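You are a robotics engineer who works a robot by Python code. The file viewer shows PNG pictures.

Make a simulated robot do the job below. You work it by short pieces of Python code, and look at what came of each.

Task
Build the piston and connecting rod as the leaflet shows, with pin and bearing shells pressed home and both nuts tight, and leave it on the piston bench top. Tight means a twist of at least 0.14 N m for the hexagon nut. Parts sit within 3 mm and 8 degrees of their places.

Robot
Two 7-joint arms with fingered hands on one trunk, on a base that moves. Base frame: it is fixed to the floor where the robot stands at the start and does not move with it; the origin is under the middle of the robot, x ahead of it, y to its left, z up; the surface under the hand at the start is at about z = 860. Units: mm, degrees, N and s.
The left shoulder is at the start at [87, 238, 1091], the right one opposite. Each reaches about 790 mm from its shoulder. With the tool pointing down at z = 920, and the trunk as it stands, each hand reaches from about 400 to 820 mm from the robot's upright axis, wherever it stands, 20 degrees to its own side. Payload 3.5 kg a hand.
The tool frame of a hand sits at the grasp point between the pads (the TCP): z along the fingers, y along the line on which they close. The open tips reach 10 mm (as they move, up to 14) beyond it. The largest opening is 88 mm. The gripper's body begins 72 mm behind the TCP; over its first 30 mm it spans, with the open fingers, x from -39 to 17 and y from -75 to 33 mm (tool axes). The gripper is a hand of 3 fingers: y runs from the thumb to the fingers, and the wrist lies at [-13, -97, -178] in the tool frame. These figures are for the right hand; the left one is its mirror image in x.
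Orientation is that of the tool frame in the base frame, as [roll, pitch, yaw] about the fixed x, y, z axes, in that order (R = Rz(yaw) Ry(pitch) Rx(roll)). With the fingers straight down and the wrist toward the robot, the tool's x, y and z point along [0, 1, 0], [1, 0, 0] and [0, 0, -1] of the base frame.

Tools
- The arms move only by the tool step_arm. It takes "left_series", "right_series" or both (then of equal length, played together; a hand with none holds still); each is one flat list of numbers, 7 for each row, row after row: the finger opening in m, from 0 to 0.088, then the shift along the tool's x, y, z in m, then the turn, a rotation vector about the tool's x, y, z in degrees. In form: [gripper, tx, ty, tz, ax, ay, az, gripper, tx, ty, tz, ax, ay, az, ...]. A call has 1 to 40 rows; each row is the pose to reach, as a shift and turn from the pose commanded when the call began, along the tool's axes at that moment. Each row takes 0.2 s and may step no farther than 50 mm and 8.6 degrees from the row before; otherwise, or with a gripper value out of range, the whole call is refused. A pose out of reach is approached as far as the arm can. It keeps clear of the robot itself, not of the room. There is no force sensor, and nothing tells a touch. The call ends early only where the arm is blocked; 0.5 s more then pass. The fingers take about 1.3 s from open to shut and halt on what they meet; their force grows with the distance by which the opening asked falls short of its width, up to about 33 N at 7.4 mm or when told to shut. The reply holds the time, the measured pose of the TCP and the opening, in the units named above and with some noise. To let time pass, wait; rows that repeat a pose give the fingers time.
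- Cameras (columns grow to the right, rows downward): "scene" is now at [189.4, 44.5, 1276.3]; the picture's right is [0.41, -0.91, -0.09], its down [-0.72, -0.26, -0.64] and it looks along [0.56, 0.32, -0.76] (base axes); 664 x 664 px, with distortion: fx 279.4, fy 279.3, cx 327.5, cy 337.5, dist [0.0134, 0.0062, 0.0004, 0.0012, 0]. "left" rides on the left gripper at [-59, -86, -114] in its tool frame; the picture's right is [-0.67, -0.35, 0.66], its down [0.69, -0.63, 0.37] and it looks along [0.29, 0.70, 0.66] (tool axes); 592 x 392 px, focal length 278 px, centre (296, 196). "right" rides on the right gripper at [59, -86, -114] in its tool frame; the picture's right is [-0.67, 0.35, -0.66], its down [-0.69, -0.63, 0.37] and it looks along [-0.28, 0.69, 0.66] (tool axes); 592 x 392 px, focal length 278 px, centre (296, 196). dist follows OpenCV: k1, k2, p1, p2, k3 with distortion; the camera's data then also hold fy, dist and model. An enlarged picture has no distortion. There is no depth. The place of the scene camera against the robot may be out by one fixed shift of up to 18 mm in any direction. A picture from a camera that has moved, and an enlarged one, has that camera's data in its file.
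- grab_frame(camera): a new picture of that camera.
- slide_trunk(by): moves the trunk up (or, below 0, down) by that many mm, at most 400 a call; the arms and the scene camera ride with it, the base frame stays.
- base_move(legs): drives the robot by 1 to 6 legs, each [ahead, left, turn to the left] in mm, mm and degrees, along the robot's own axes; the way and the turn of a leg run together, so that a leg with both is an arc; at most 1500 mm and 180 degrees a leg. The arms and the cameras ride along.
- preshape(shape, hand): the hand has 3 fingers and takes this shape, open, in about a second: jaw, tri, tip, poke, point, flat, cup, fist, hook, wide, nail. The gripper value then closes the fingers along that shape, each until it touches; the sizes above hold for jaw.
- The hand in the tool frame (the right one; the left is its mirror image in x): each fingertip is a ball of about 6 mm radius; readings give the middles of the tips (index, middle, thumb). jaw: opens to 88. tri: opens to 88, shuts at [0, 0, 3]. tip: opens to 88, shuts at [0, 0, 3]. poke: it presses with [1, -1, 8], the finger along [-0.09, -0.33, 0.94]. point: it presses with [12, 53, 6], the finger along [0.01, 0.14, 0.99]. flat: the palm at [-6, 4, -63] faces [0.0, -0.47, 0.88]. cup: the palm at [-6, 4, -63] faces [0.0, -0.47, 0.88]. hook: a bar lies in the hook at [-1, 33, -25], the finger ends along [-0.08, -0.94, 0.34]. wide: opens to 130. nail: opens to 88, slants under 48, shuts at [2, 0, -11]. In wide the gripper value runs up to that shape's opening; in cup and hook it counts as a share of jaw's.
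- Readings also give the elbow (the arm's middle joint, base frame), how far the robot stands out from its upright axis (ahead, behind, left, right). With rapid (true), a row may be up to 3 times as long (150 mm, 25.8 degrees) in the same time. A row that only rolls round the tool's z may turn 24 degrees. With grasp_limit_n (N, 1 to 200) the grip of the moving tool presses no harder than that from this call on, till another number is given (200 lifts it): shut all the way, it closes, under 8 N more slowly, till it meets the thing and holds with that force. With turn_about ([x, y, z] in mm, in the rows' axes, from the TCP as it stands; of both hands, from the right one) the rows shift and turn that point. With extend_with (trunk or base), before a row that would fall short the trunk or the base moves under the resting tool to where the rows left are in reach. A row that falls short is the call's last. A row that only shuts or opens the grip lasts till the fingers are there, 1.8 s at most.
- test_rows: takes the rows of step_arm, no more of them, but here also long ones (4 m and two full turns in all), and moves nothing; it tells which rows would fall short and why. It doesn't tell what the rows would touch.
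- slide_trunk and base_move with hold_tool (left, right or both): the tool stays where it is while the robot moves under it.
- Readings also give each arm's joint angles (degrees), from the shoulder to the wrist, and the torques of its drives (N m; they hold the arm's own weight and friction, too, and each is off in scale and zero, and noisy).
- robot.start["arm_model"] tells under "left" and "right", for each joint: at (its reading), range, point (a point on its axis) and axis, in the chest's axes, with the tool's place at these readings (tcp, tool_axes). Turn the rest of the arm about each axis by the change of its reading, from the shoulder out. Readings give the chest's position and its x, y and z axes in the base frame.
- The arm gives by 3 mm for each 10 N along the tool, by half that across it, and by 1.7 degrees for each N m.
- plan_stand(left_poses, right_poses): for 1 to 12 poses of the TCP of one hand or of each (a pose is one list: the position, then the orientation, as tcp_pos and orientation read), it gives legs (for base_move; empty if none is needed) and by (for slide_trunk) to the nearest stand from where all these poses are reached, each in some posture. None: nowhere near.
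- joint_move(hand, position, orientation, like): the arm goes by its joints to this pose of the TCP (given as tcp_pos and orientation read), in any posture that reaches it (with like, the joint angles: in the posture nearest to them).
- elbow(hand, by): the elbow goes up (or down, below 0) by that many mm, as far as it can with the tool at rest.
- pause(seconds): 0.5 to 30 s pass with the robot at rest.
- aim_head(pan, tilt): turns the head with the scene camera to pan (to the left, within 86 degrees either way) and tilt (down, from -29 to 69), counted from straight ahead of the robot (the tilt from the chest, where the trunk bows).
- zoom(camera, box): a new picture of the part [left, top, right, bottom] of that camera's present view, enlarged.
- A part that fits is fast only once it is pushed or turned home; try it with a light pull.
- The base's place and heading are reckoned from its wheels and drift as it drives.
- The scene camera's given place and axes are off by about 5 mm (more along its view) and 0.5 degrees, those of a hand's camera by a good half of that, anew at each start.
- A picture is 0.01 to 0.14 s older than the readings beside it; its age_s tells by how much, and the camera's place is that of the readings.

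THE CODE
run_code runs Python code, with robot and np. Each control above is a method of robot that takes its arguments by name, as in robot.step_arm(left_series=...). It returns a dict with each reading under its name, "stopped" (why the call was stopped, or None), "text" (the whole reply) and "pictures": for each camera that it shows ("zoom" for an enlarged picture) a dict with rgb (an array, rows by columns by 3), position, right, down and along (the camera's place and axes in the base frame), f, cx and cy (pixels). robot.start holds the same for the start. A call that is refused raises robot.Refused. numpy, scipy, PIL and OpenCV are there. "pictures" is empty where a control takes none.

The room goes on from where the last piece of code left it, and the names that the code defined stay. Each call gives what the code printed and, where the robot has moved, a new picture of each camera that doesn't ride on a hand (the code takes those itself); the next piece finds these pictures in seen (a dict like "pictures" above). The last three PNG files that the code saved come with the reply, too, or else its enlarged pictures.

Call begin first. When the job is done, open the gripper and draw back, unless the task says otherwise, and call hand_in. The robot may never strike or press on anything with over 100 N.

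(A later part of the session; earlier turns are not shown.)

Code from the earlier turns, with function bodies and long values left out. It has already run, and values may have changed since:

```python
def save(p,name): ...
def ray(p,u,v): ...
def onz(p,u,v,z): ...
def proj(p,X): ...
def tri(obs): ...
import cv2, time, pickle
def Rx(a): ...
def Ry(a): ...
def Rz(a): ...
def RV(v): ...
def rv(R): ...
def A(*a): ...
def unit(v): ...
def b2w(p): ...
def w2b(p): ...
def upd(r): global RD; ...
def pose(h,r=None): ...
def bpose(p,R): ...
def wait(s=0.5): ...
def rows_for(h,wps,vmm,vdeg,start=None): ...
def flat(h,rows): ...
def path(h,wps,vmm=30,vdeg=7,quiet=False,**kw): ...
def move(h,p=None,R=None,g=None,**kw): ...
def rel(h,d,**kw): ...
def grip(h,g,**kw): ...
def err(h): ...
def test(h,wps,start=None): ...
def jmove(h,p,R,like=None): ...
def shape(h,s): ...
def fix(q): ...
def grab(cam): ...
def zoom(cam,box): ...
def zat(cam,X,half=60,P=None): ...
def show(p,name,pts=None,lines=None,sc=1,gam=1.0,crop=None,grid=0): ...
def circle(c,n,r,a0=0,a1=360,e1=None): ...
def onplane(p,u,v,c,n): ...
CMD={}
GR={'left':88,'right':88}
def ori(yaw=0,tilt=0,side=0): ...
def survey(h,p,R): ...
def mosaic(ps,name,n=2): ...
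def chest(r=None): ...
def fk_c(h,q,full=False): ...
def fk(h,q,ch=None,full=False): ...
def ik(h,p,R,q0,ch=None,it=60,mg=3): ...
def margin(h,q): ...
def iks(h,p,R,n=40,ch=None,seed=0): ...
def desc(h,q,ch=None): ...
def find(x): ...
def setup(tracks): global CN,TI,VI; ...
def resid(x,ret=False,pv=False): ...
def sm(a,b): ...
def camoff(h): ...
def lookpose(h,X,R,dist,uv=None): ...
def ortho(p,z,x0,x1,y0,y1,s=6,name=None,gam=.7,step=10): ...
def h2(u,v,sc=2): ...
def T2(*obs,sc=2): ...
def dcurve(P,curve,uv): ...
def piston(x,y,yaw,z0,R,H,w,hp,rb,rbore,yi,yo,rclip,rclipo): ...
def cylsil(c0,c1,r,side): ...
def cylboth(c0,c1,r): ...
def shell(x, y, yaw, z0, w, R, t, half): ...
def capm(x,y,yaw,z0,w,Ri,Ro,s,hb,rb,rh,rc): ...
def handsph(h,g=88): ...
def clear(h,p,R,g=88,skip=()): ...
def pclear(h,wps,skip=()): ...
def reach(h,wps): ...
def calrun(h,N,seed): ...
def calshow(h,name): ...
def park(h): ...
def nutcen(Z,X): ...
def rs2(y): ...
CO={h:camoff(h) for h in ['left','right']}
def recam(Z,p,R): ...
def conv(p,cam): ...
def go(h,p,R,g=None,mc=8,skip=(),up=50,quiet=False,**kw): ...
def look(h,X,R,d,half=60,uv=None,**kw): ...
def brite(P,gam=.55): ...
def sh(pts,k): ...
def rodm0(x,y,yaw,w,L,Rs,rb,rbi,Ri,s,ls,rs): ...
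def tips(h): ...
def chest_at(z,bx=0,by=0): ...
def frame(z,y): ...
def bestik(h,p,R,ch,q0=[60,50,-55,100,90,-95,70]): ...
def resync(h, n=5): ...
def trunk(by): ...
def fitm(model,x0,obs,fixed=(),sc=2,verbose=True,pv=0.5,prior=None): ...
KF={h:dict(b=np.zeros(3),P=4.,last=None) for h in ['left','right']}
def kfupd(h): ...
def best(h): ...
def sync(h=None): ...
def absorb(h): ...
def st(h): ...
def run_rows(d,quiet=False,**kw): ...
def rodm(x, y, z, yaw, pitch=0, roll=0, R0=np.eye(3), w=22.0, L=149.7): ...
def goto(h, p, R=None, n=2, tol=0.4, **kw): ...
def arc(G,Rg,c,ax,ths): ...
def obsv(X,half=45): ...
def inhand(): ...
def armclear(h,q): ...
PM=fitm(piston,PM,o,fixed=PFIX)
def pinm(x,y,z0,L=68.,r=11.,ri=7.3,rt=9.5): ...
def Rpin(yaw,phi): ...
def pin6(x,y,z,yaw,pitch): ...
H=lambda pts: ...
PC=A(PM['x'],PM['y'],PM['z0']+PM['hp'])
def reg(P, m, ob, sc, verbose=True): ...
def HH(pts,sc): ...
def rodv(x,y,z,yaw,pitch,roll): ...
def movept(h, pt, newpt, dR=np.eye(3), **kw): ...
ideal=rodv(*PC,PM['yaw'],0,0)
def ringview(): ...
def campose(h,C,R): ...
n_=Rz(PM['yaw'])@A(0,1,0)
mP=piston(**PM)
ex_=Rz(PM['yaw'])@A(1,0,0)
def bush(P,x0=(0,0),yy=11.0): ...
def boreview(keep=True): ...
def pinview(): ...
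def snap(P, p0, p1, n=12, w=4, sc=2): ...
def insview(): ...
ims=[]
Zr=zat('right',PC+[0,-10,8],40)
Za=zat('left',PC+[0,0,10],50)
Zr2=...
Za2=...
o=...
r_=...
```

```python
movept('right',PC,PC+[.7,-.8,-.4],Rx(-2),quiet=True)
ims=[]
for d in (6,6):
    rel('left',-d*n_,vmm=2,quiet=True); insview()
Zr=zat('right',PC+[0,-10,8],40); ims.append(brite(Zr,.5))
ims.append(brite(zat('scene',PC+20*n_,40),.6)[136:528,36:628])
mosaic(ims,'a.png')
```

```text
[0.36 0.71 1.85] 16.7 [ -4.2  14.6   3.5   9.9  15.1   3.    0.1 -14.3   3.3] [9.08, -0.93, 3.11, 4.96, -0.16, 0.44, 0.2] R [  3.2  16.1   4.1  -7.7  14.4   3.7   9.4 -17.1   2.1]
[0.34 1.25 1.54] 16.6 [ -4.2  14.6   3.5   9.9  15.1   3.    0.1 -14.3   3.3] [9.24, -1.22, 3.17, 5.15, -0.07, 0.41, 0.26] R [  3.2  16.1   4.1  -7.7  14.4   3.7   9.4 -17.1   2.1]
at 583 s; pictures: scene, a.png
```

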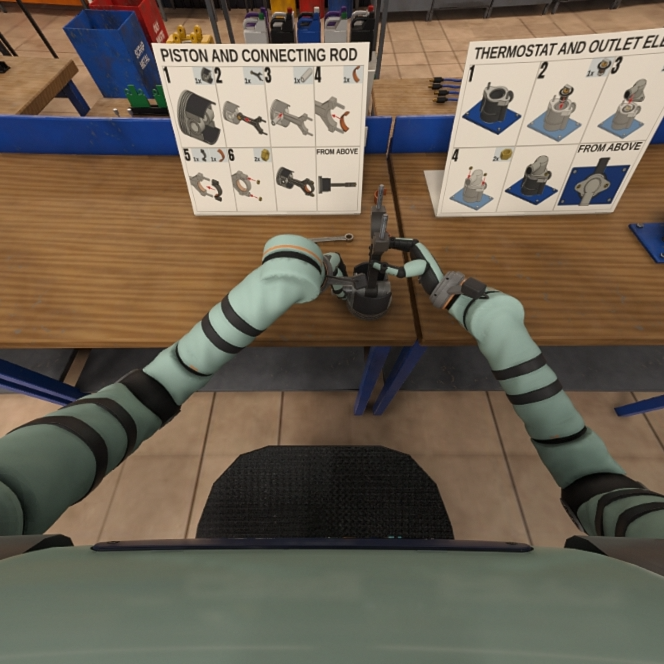

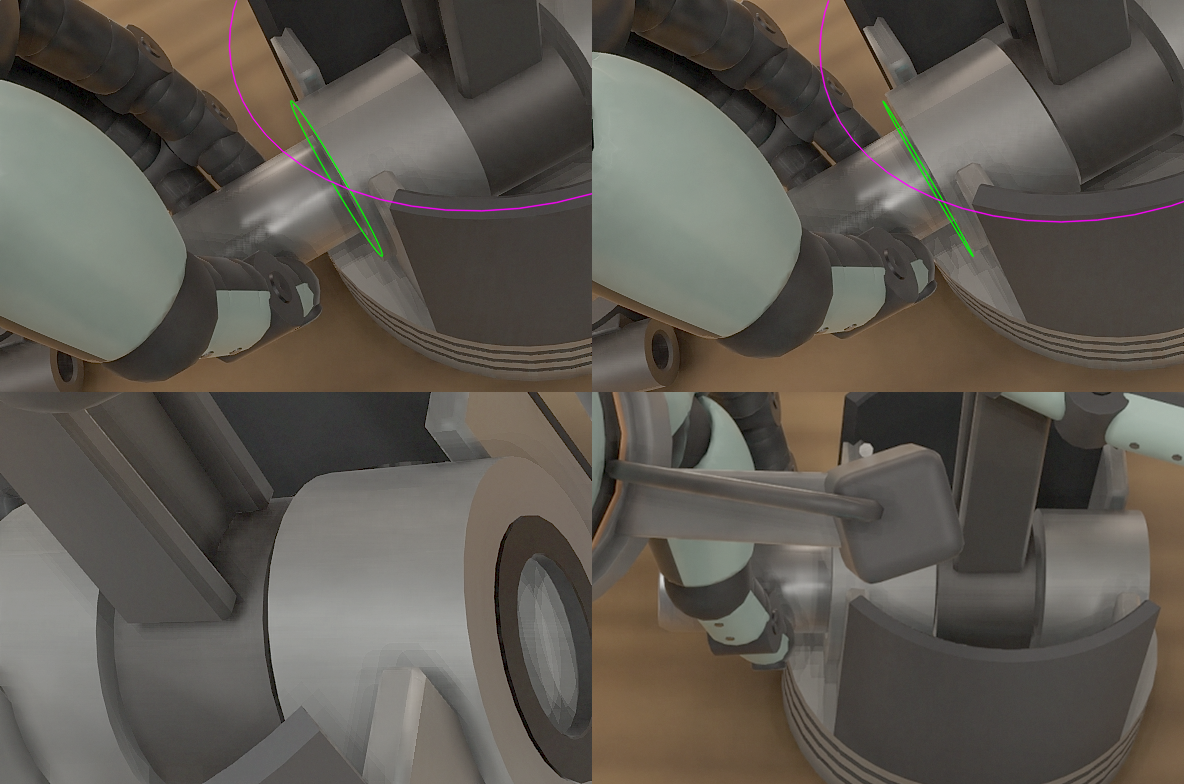

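```python
ims=[]
rel('left',-5*n_,vmm=1.5,quiet=True); insview()
Zs=zat('scene',PC+20*n_,40); ims.append(brite(Zs,.6)[136:528,36:628])
mosaic(ims,'a.png'); print(RD['right_joint torques'])
```

```text
[0.24 1.42 1.56] 16.6 [ -5.6  15.5   3.4   9.9  15.1   3.    0.1 -14.3   3.3] [9.82, -1.78, 2.79, 5.07, -0.09, 0.55, 0.26] R [  3.2  16.1   4.1  -7.7  14.4   3.7   9.4 -17.1   2.1]
[8.46, 3.24, 4.05, 6.87, 0.68, 1.07, 0.19]
at 584 s; pictures: scene, a.png
```

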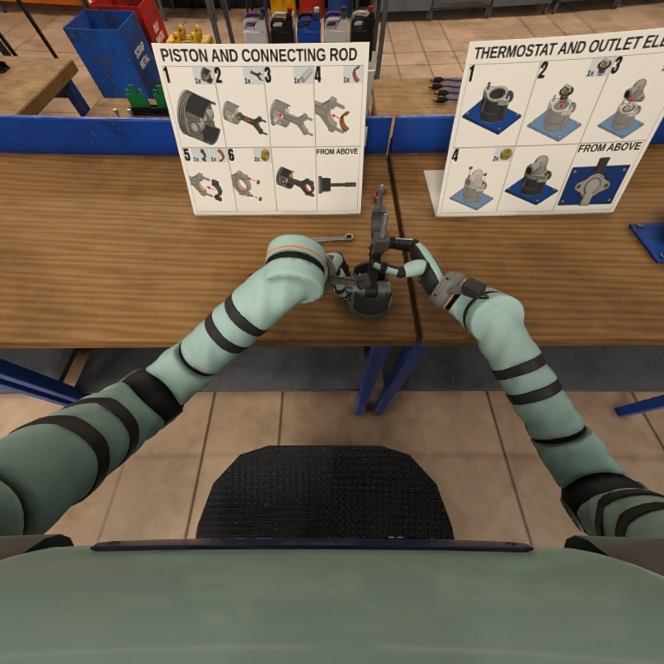

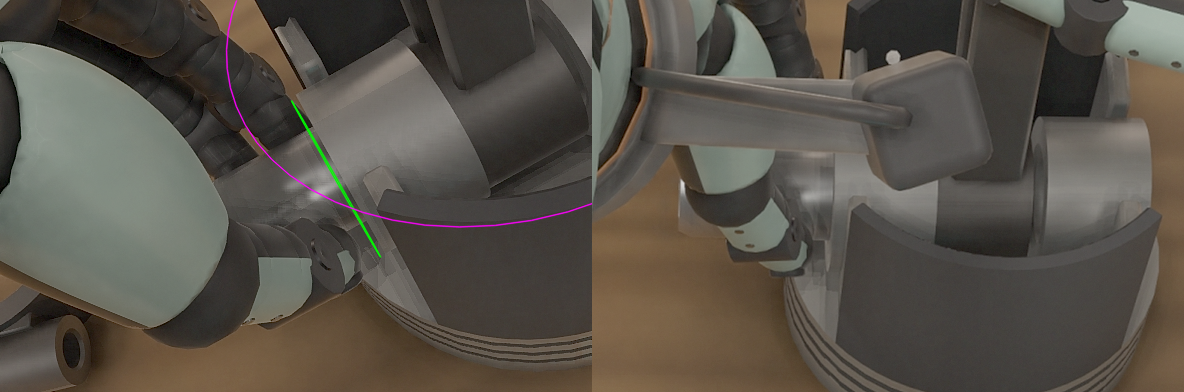

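```python
grip('left',40,quiet=True); wait(.5)
path('left',[(CMD['left'][0]+8*n_+[0,0,25],None,None),(CMD['left'][0]+90*n_+[-10,0,60],None,None)],vmm=10,quiet=True)
shape('left','poke'); wait(.5); print(RD['left_opening'],tips('left'))
def Rpoke(f,ydir,h='left'):
    # tool frame that puts the poke finger along f, with tool y toward ydir
    ft=unit([.09 if h=='left' else -.09,-.33,.94]); return frame(f,ydir)@frame(ft,[0,1,0]).T
fdir=-n_*np.cos(np.radians(22))+A(0,0,-np.sin(np.radians(22)))
Rk=Rpoke(fdir,ex_); TIPL=A(-1,-1,8)
tgt=PC+(36+37+12)*n_; pk=tgt-Rk@TIPL
print(pk,Rk,clear('left',pk,Rk,10),clear('left',pk-45*n_,Rk,10,skip=('piston',)))
for d in (0,50): q,ok=ik('left',pk-d*n_,Rk,RD['left_joint angles']); print(ok,desc('left',q),armclear('left',q))
print(test('left',[(pk+[0,20,20],Rk,None),(pk,Rk,None),(pk-50*n_,Rk,None)])[:200])
Zs=zat('scene',PC+20*n_,40); show(Zs,'a.png',gam=.6,grid=50)
```

```text
0.2 [[ -1.4   0.7   2.4]
 [  8.3  -2.3 -38.9]
 [ -6.2  -3.7 -34.5]]
[ 470.23 -122.05  900.57] [[ 0.04  0.95  0.3 ]
 [ 0.29  0.28 -0.92]
 [-0.96  0.12 -0.26]] (2.8, 'table') (2.8, 'table')
True q [8, 12, -26, 110, 25, -27, 76] mg 34 elbow [82, 163, 874] wrist [324, 17, 923] (34.3, 'table')
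True q [10, 6, -30, 107, 12, -28, 84] mg 29 elbow [90, 127, 871] wrist [323, -33, 923] (35.1, 'table')
every row is in reach
left fingertips at the last pose, as now bent (base frame): [[476.0, 144.0, 903.0], [453.0, 180.0, 904.0], [455.0, 173.0, 917.0]]
at 591 s; pictures: scene, a.png
```

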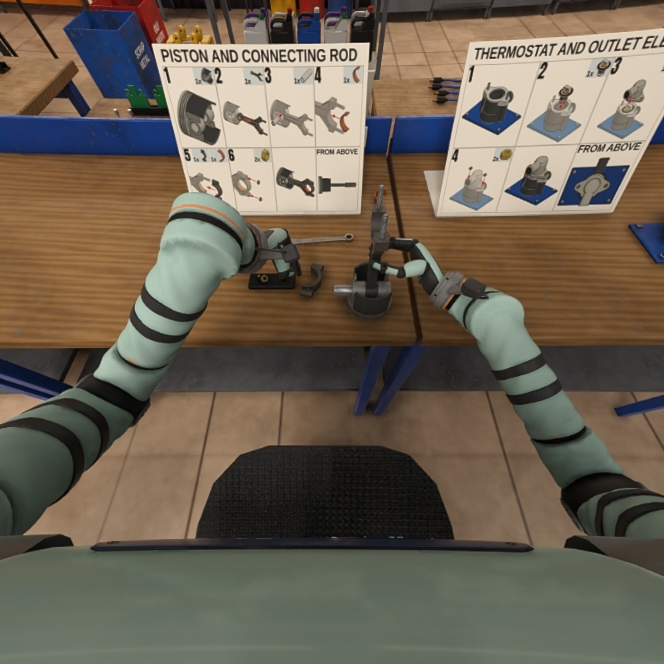

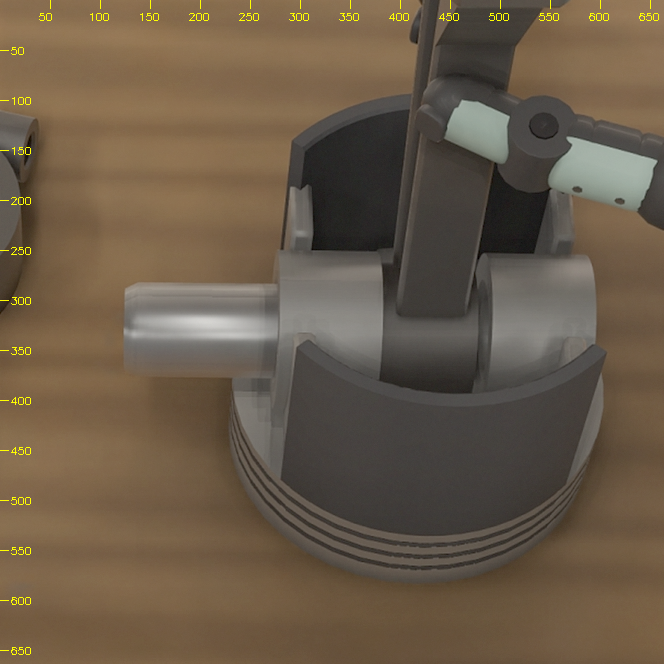

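```python
def clear2(h,p,R,g=10,skip=()):
    return clear(h,p,R,g,skip)
for tl in (15,22,30):
  for roll in (0,15,30,45):
    fdir=-n_*np.cos(np.radians(tl))+A(0,0,-np.sin(np.radians(tl)))
    Rk=Rpoke(fdir,ex_*np.cos(np.radians(roll))-A(0,0,np.sin(np.radians(roll)))); pk=tgt-Rk@TIPL
    q,ok=ik('left',pk-25*n_,Rk,[40,30,-30,100,50,-70,100],mg=8)
    print(tl,roll,clear('left',pk,Rk,10),clear('left',pk-50*n_,Rk,10,skip=('piston',)),ok,desc('left',q),'cam',np.round(pk-50*n_+Rk@CO['left'][0]-PC))
```

```text
15 0 (-8.9, 'table') (-8.9, 'table') True q [10, 13, -32, 106, 8, -18, 95] mg 36 elbow [94, 164, 875] wrist [324, -6, 906] cam [-116.  116.   63.]
15 15 (-2.3, 'cap') (-2.3, 'cap') True q [12, 12, -32, 112, 12, -42, 112] mg 32 elbow [103, 160, 876] wrist [321, -16, 943] cam [-102.  109.   91.]
15 30 (-6.2, 'cap') (-6.2, 'cap') True q [17, 12, -32, 116, 22, -65, 127] mg 28 elbow [128, 155, 881] wrist [327, -26, 981] cam [-81. 102. 114.]
15 45 (-4.7, 'cap') (-4.6, 'cap') True q [22, 11, -31, 116, 35, -87, 142] mg 28 elbow [159, 143, 889] wrist [344, -36, 1016] cam [-55.  96. 132.]
22 0 (2.8, 'table') (2.8, 'table') True q [12, 15, -33, 109, 7, -27, 97] mg 35 elbow [104, 171, 878] wrist [324, -8, 923] cam [-116.  108.   72.]
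22 15 (1.7, 'cap') (5.2, 'cap') True q [14, 14, -34, 114, 11, -49, 113] mg 30 elbow [116, 165, 879] wrist [320, -22, 958] cam [-103.   98.   98.]
22 30 (1.4, 'cap') (1.4, 'cap') True q [19, 13, -35, 116, 20, -72, 128] mg 28 elbow [141, 155, 884] wrist [326, -36, 993] cam [-83.  88. 120.]
22 45 (0.9, 'cap') (0.5, 'cap') True q [25, 10, -33, 116, 33, -94, 143] mg 28 elbow [169, 137, 892] wrist [342, -50, 1026] cam [-57.  80. 137.]
30 0 (4.3, 'cap') (15.8, 'table') True q [15, 17, -35, 112, 7, -37, 99] mg 32 elbow [118, 179, 883] wrist [324, -13, 943] cam [-116.   97.   81.]
30 15 (3.1, 'cap') (13.8, 'cap') True q [18, 15, -36, 116, 11, -58, 114] mg 28 elbow [133, 169, 885] wrist [320, -30, 973] cam [-104.   84.  104.]
30 30 (3.2, 'cap') (10.4, 'cap') True q [22, 13, -37, 117, 19, -79, 129] mg 27 elbow [156, 154, 889] wrist [325, -48, 1004] cam [-86.  72. 124.]
30 45 (4.8, 'cap') (8.6, 'cap') True q [27, 9, -35, 116, 31, -101, 143] mg 28 elbow [180, 128, 896] wrist [339, -66, 1035] cam [-61.  62. 140.]
at 591 s; pictures: none, as the robot has not moved
```

```python
tl,roll=25,12
fdir=-n_*np.cos(np.radians(tl))+A(0,0,-np.sin(np.radians(tl)))
Rk=Rpoke(fdir,ex_*np.cos(np.radians(roll))-A(0,0,np.sin(np.radians(roll)))); BALL=tips('left')[0].copy()
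tgt=PC+(36+35.5+6+6)*n_; pk=tgt-Rk@BALL; GR['left']=0
go('left',pk+[0,10,35],Rk,quiet=True); print(RD['left_opening'],tips('left').ravel())
goto('left',pk,mc=0,vmm=8); print(tips('left').ravel())
def two():
    Za=zat('left',PC+50*n_,62); Zs=zat('scene',PC+25*n_,44)
    ims.extend([brite(Za,.6),brite(Zs,.6)[136:528,36:628]]); print(KF['left']['b'],tips('left')[0],RD['left_joint torques'],'R',tips('right').ravel())
ims=[]; two(); mosaic(ims,'a.png')
```

```text
0.2 [ -1.4   0.7   2.4   8.3  -2.3 -38.9  -4.6  -3.1 -35.4]
left p [ 470.13 -129.39  899.41] z [ 0.31 -0.87 -0.37] y [ 0.94  0.35 -0.03] open 0.2 err [0.66 0.65 2.92] filt [0.41 1.21 1.83] [ 0.01  0.3  -0.16] q [12, 13, -30, 115, 15, -48, 102]
[ -1.4   0.7   2.4   8.3  -2.3 -38.9  -4.6  -3.1 -35.4]
[0.41 1.21 1.83] [-1.4  0.7  2.4] [4.2, -0.21, 1.52, 5.78, -0.08, 0.64, 0.17] R [  3.2  16.1   4.1  -7.7  14.4   3.7   9.4 -17.1   2.1]
at 596 s; pictures: scene, a.png
```

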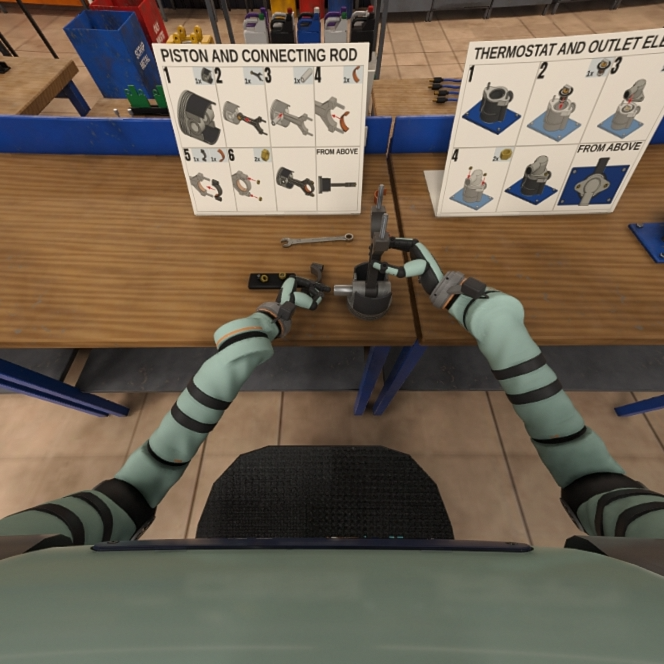

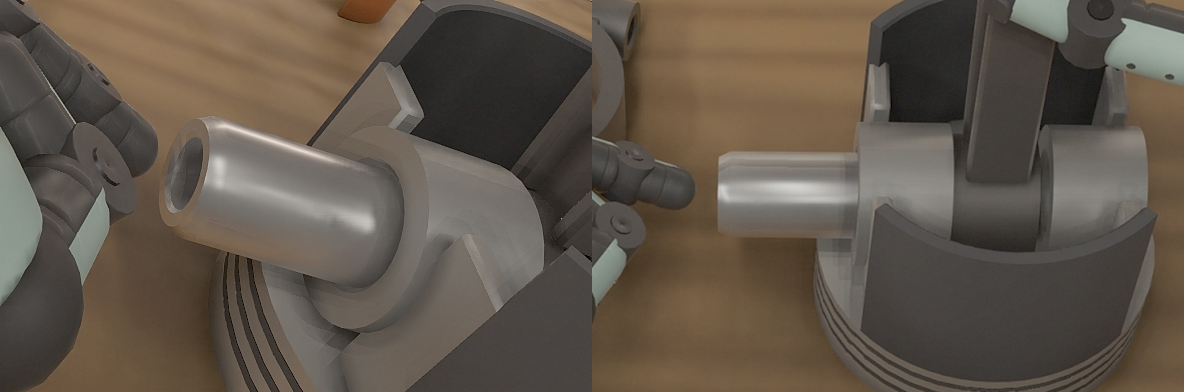

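```python
ims=[]
for d in (14,8,6):
    rel('left',-d*n_,vmm=2,quiet=True); two()
mosaic(ims,'a.png')
```

```text
[0.54 1.36 1.29] [-1.4  0.7  2.4] [4.83, -0.79, 1.18, 6.12, -0.06, 0.54, 0.15] R [  3.2  16.1   4.1  -7.7  14.4   3.7   9.4 -17.1   2.1]
[0.25 1.67 1.27] [-1.4  0.7  2.4] [5.18, -1.39, 1.26, 5.86, -0.12, 0.58, 0.16] R [  3.2  16.1   4.1  -7.7  14.4   3.7   9.4 -17.1   2.1]
[0.12 1.38 1.44] [-1.4  0.7  2.4] [5.39, -1.56, 1.64, 5.63, -0.03, 0.6, 0.19] R [  3.2  16.1   4.1  -7.7  14.4   3.7   9.4 -17.1   2.1]
at 600 s; pictures: scene, a.png
```

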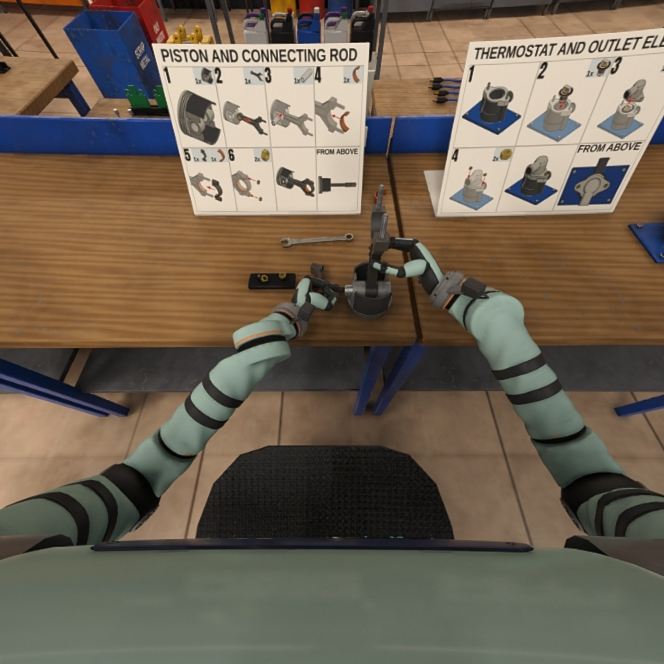

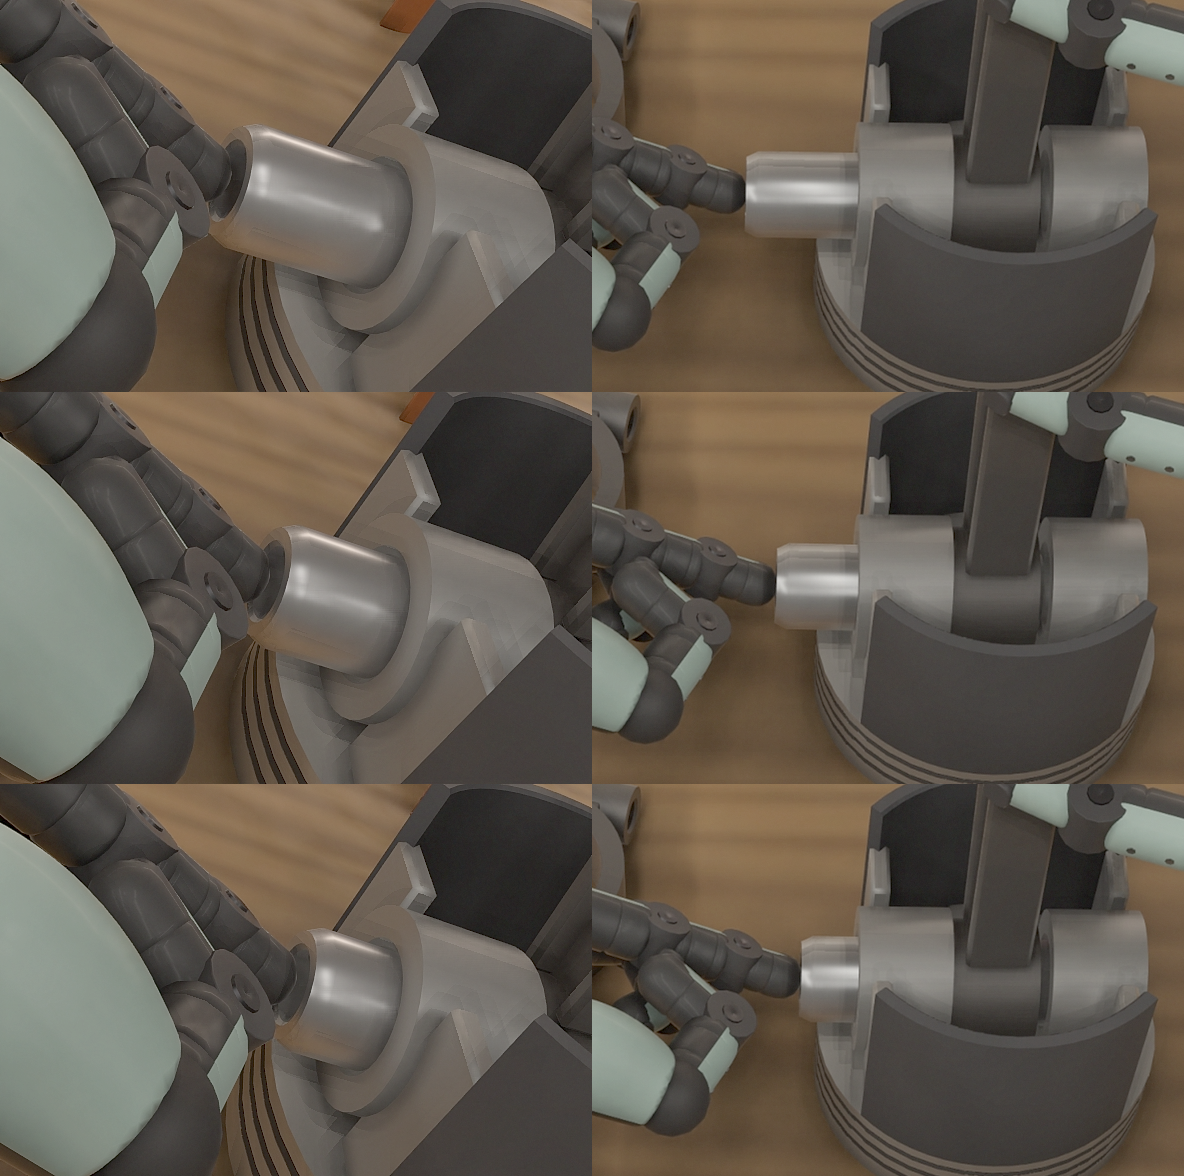

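```python
def shiftof(A_,B_,box):
    a_=cv2.cvtColor(np.asarray(A_['rgb']).astype(np.uint8),cv2.COLOR_RGB2GRAY).astype(np.float32); b_=cv2.cvtColor(np.asarray(B_['rgb']).astype(np.uint8),cv2.COLOR_RGB2GRAY).astype(np.float32)
    t=a_[box[1]:box[3],box[0]:box[2]]; r=cv2.matchTemplate(b_,t,cv2.TM_CCOEFF_NORMED); _,mx,_,loc=cv2.minMaxLoc(r)
    return loc[0]-box[0],loc[1]-box[1],round(mx,2)
S=grab('scene'); u,v=proj(S,PC)[0]; SB=[u-44,v-44,u+44,v+44]; Z0=zoom('scene',SB)
ims=[]
for d in (4,4,4,4):
    rel('left',-d*n_,vmm=1.5,quiet=True); Z=zoom('scene',SB); s_=shiftof(Z0,Z,(150,400,480,580))
    ims.append(brite(Z,.6)[136:528,36:628]); print(s_,KF['left']['b'],tips('left')[0],RD['left_joint torques'])
    if abs(s_[0])>5: break
mosaic(ims,'a.png')
```

```text
(0, 0, 0.99) [0.04 1.26 1.03] [-1.4  0.7  2.4] [5.27, -1.45, 1.02, 5.52, -0.13, 0.48, 0.18]
(0, 0, 0.98) [0.07 1.31 1.06] [-1.4  0.7  2.4] [5.52, -1.89, 1.21, 5.89, -0.07, 0.56, 0.14]
(0, 0, 0.97) [0.28 1.17 1.2 ] [-1.4  0.7  2.4] [4.92, -1.73, 1.54, 5.98, -0.06, 0.53, 0.15]
(0, 0, 0.96) [0.46 1.15 1.08] [-2.2 -0.4  3.1] [5.7, -1.74, 1.16, 5.75, -0.1, 0.54, 0.14]
at 604 s; pictures: scene, a.png
```

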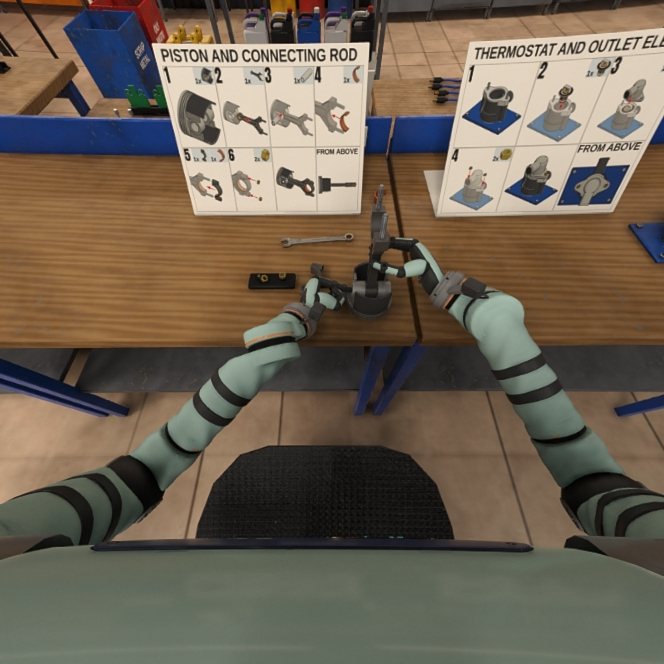

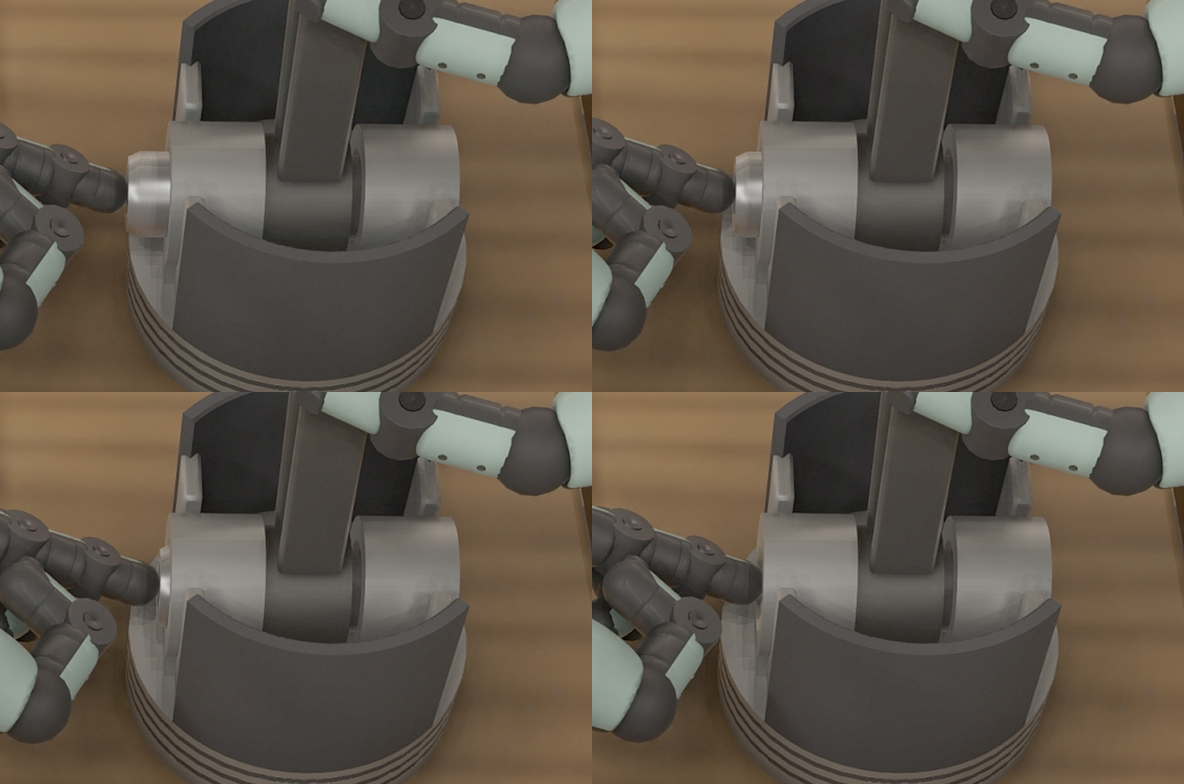

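```python
ims=[brite(zat('right',PC-36*n_,33),.6)]
for d in (1.5,1.5,1.5,1.5,1.5):
    rel('left',-d*n_,quiet=True); Z=zoom('scene',SB); s_=shiftof(Z0,Z,(150,400,480,580))
    ims.append(brite(zat('right',PC-36*n_,33),.6)); print(s_,KF['left']['b'],tips('left')[0],RD['left_joint torques'])
    if abs(s_[0])>5: break
mosaic([cv2.resize(i,(444,294),interpolation=cv2.INTER_AREA) for i in ims],'a.png',3)
show(zat('left',PC+36*n_,40),'b.png',gam=.6)
```

```text
(6, 1, 0.94) [0.29 0.78 1.03] [-1.7 -1.4  2.7] [4.99, -1.78, 0.72, 6.45, 0.16, 0.7, 0.2]
at 606 s; pictures: scene, a.png, b.png
```

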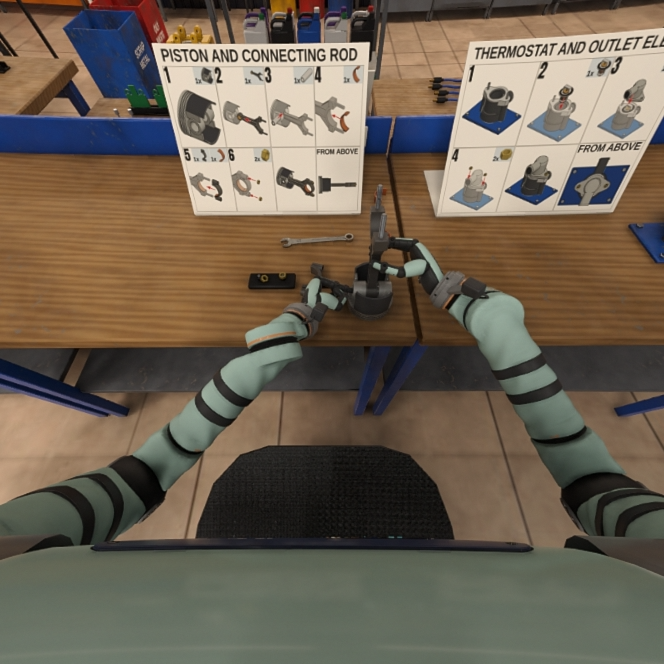

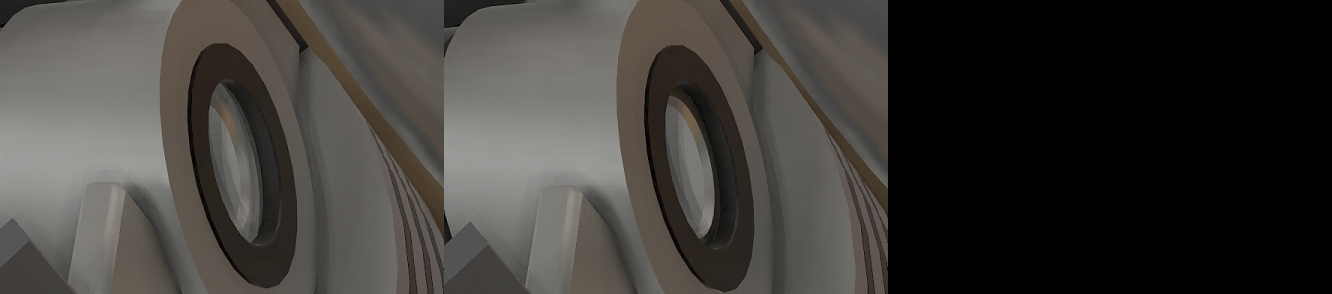

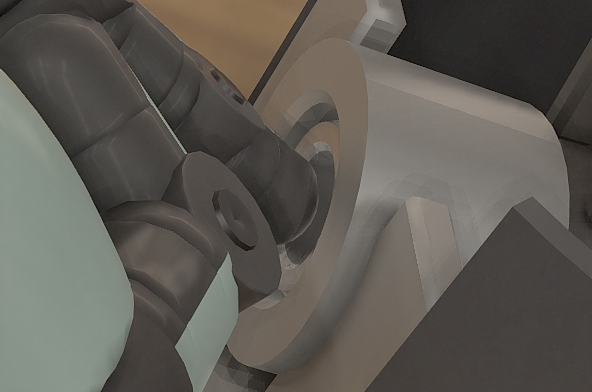

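```python
rel('left',25*n_,vmm=5,quiet=True); wait(.5)
ims=[brite(zat('left',PC+34*n_,33),.6)]
PC=PC-1.5*n_
Z1=zoom('scene',SB); R1=zoom('right',[30,60,530,391])
movept('right',PC,PC,RV(n_*5),vmm=2,vdeg=1); wait(.5)
Z2=zoom('scene',SB); R2=zoom('right',[30,60,530,391]); print(shiftof(Z1,Z2,(150,400,480,580)),tips('right').ravel(),RD['right_joint torques'])
ims+=[brite(zat('left',PC+[0,0,20],100),.6),brite(R1,.6),brite(R2,.6)]
mosaic(ims,'a.png')
```

```text
right p [ 483.72 -213.48  977.79] z [ 0.07  1.   -0.05] y [ 1.   -0.07  0.04] open 18.5 err [ 0.31  1.3  -1.65] filt [ 0.04  0.89 -1.17] [ 0.25 -0.2   0.17] q [14, 30, -15, 111, 91, -32, 47]
(0, 0, 0.99) [  2.9  16.3   3.9  -7.7  14.4   3.7   9.4 -17.1   2.1] [8.03, 3.22, 3.93, 6.11, 0.59, 0.86, 0.05]
at 609 s; pictures: scene, a.png
```

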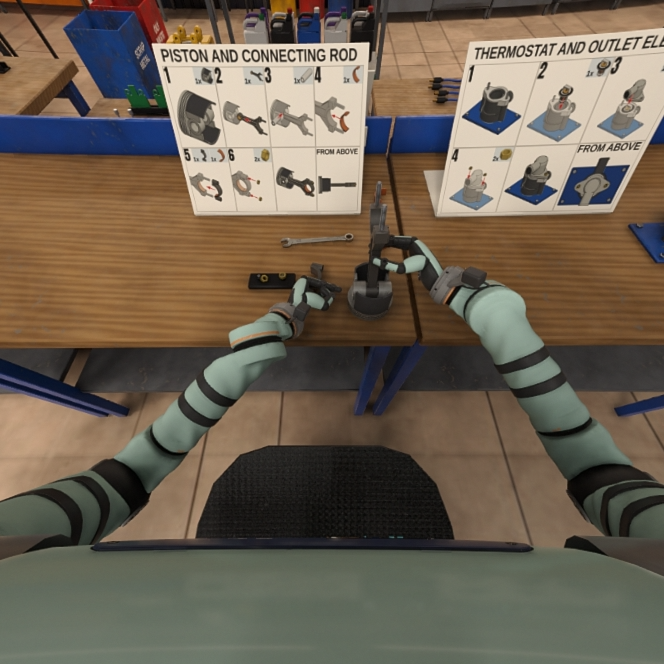

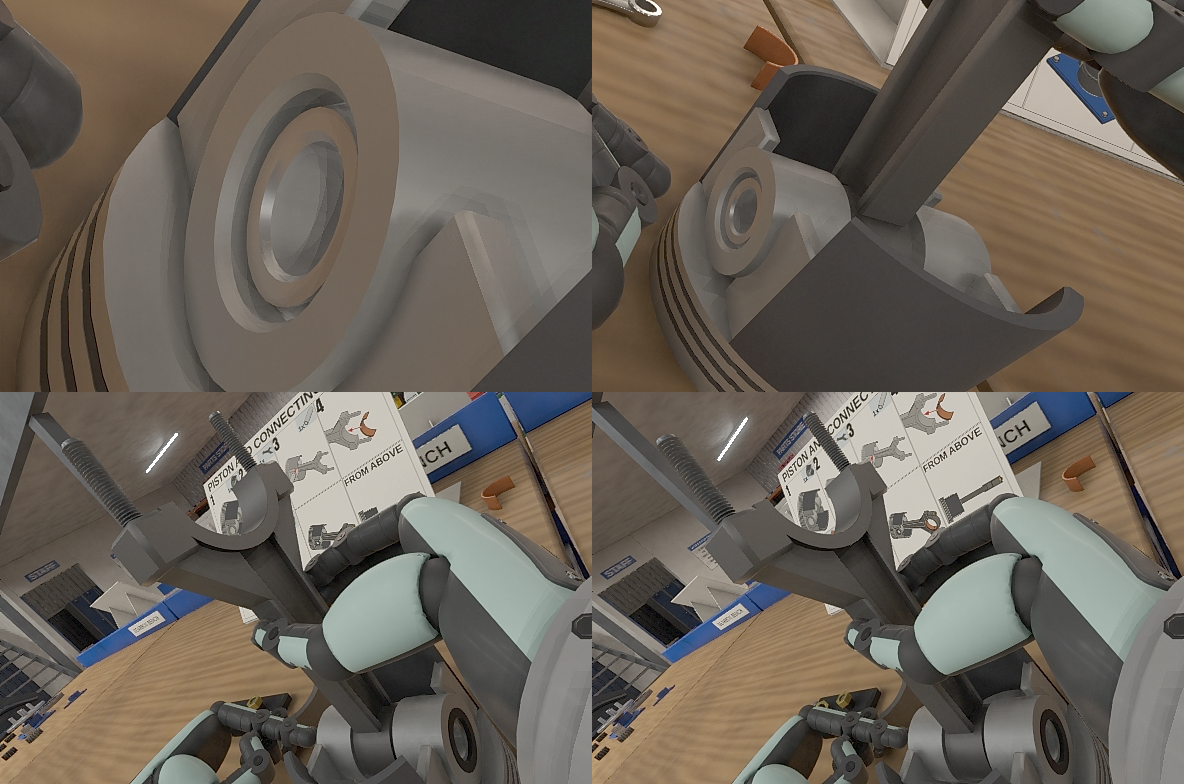

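```python
def swing(h,deg,**kw):
    p,R=CMD[h]; b=KF[h]['b']; n=max(1,int(abs(deg)/2))
    return path(h,[(PC+RV(n_*a_)@(p+b-PC)-b,RV(n_*a_)@R,None) for a_ in np.linspace(0,deg,n+1)[1:]],vmm=10,vdeg=3,**kw)
p,R=CMD['right']; pe=PC+RV(n_*31)@(p-PC); Re_=RV(n_*31)@R
q,ok=ik('right',pe,Re_,RD['right_joint angles']); print(ok,desc('right',q),armclear('right',q),clear('right',pe,Re_,26,skip=('piston',)))
assert ok and reach('right',[(pe,Re_,None)])
swing('right',22); wait(.5)
Za=zat('left',PC+[45,0,70],110); show(Za,'a.png',gam=.6,sc=2,grid=50,lines=[rodv(*PC,PM['yaw'],32,0)['bit']],pts=[rodv(*PC,PM['yaw'],32,0)[k] for k in ('TL','TR')])
print(shiftof(Z1,zoom('scene',SB),(150,400,480,580)),RD['right_joint torques'],tips('right').ravel())
```

```text
True q [27, 36, -20, 104, 85, -50, 94] mg 40 elbow [180, -522, 944] wrist [425, -387, 1008] (82.6, 'table') (61.1, 'table')
right p [ 512.25 -215.09  966.54] z [ 0.05  1.   -0.07] y [ 0.94 -0.07 -0.34] open 20.2 err [ 0.34 -0.61 -1.49] filt [ 0.21  0.04 -1.35] [-0.15  0.07  0.16] q [22, 34, -18, 108, 82, -44, 85]
(0, 1, 0.99) [10.43, 3.91, 5.41, 6.33, 0.68, 1.33, 0.07] [  2.8  16.1   3.6  -8.1  15.8   3.1   7.5 -16.    1.3]
at 612 s; pictures: scene, a.png
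```

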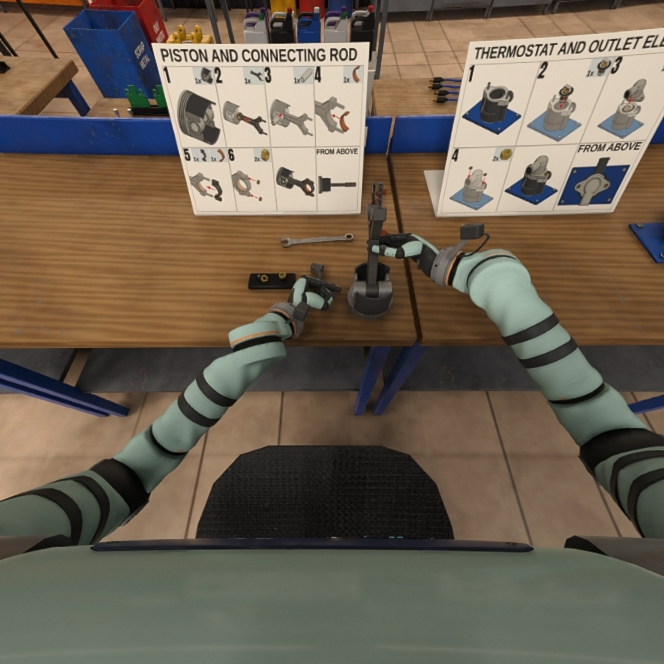

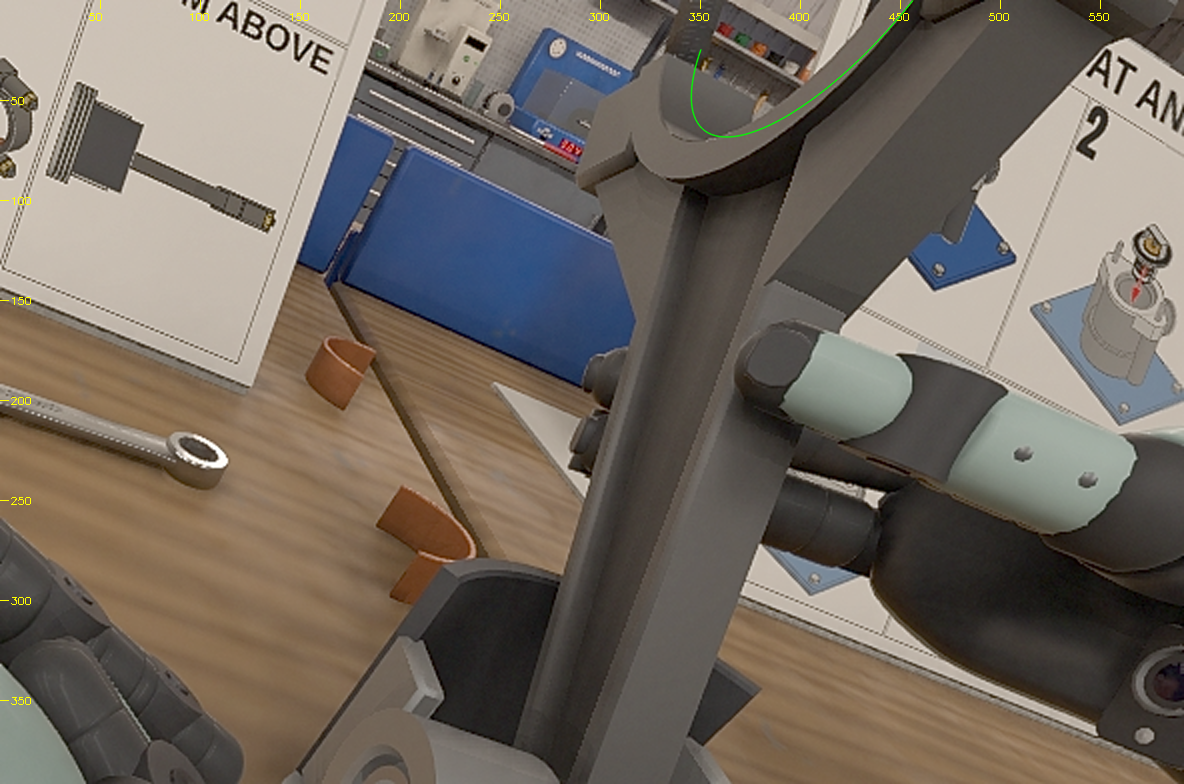

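```python
swing('right',4,quiet=True); ims=[]
def chk():
    Z=zoom('scene',SB); print(shiftof(Z1,Z,(150,400,480,580)),RD['right_opening'],tips('right').ravel(),RD['right_joint torques']); ims.append(brite(zat('left',PC+[30,0,35],110),.6)); return shiftof(Z1,Z,(150,400,480,580))
chk()
for g in (26,33,42):
    grip('right',g,quiet=True); wait(.5); s_=chk()
    if abs(s_[1])>8: break
mosaic(ims,'a.png')
```

```text
(0, 1, 0.98) 19.3 [  2.8  16.1   3.6  -8.1  15.8   3.1   7.6 -16.6   1.6] [10.89, 4.7, 5.72, 6.49, 0.59, 1.44, 0.12]
(0, 1, 0.98) 28.5 [  4.   21.4   2.8  -8.1  17.4   2.9   8.1 -19.4   1.4] [9.77, 4.49, 4.69, 5.91, 0.6, 0.91, 0.0]
(0, 0, 0.97) 34.5 [  5.8  23.4   3.4  -9.2  23.6   2.6   0.7 -22.6   2.1] [9.3, 4.74, 4.54, 5.05, 0.38, 0.77, -0.03]
(0, -1, 0.97) 41.0 [  5.3  27.2   3.   -8.7  27.    3.1   0.4 -26.6   2.2] [8.84, 4.72, 4.12, 4.23, 0.2, 0.52, -0.04]
at 617 s; pictures: scene, a.png
```

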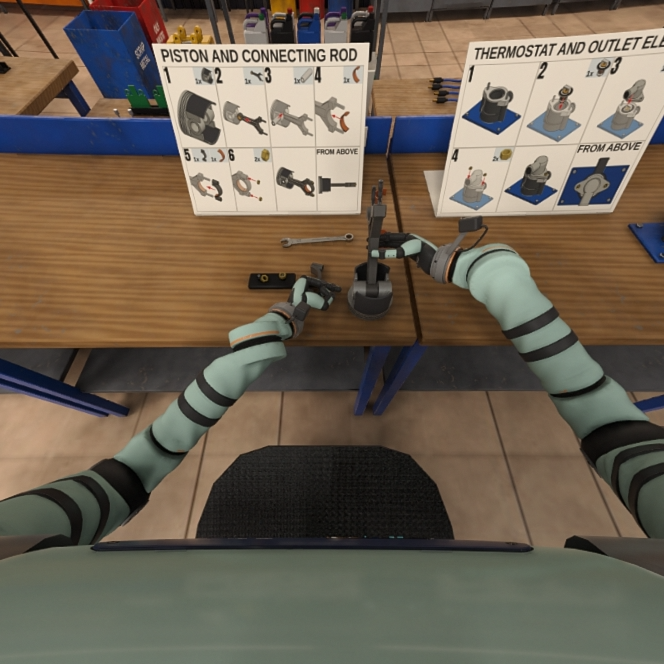

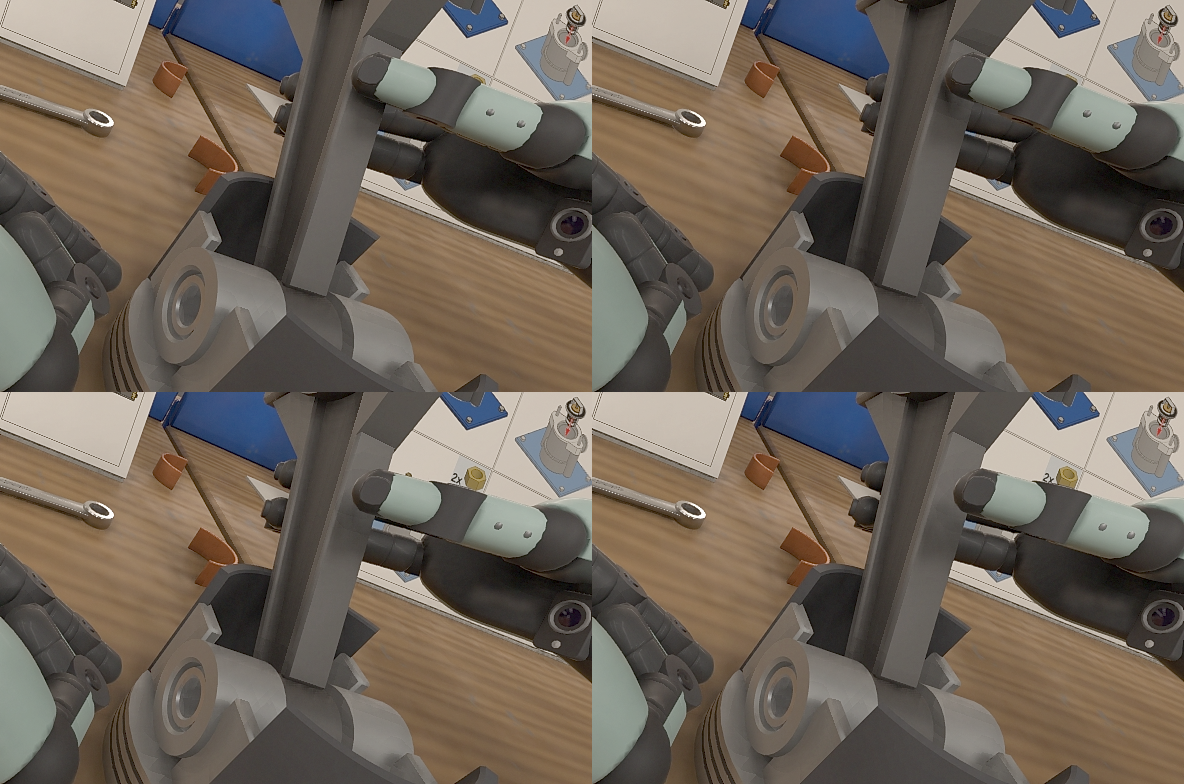

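```python
ims=[]; Za0=zat('left',PC+[30,0,35],110)
grip('right',54,quiet=True); wait(1); s_=chk(); Za1=zat('left',PC+[30,0,35],110); sr=shiftof(Za0,Za1,(280,10,370,50)); print(sr)
if abs(s_[1])<4 and abs(sr[0])+abs(sr[1])<4:
    rel('right',-70*n_,vmm=8); wait(1); chk()
mosaic(ims,'a.png')
```

```text
(0, -1, 0.97) 52.5 [  4.3  31.6   3.4  -9.1  33.4   3.1   0.  -34.1   2.2] [8.47, 4.71, 4.38, 4.23, 0.14, 0.48, -0.04]
(0, 0, 0.99)
right p [ 514.36 -284.4   964.32] z [ 0.04  1.   -0.07] y [ 0.91 -0.07 -0.4 ] open 52.5 err [-0.93  0.9  -0.23] filt [-0.38  0.82 -0.42] [-0.25 -0.2   0.18] q [20, 42, -12, 104, 100, -49, 78]
(-1, -3, 0.98) 52.5 [  4.3  31.6   3.4  -9.1  33.4   3.1   0.  -34.1   2.2] [7.94, 6.44, 4.39, 4.1, 0.24, 0.48, 0.01]
at 622 s; pictures: scene, a.png
```

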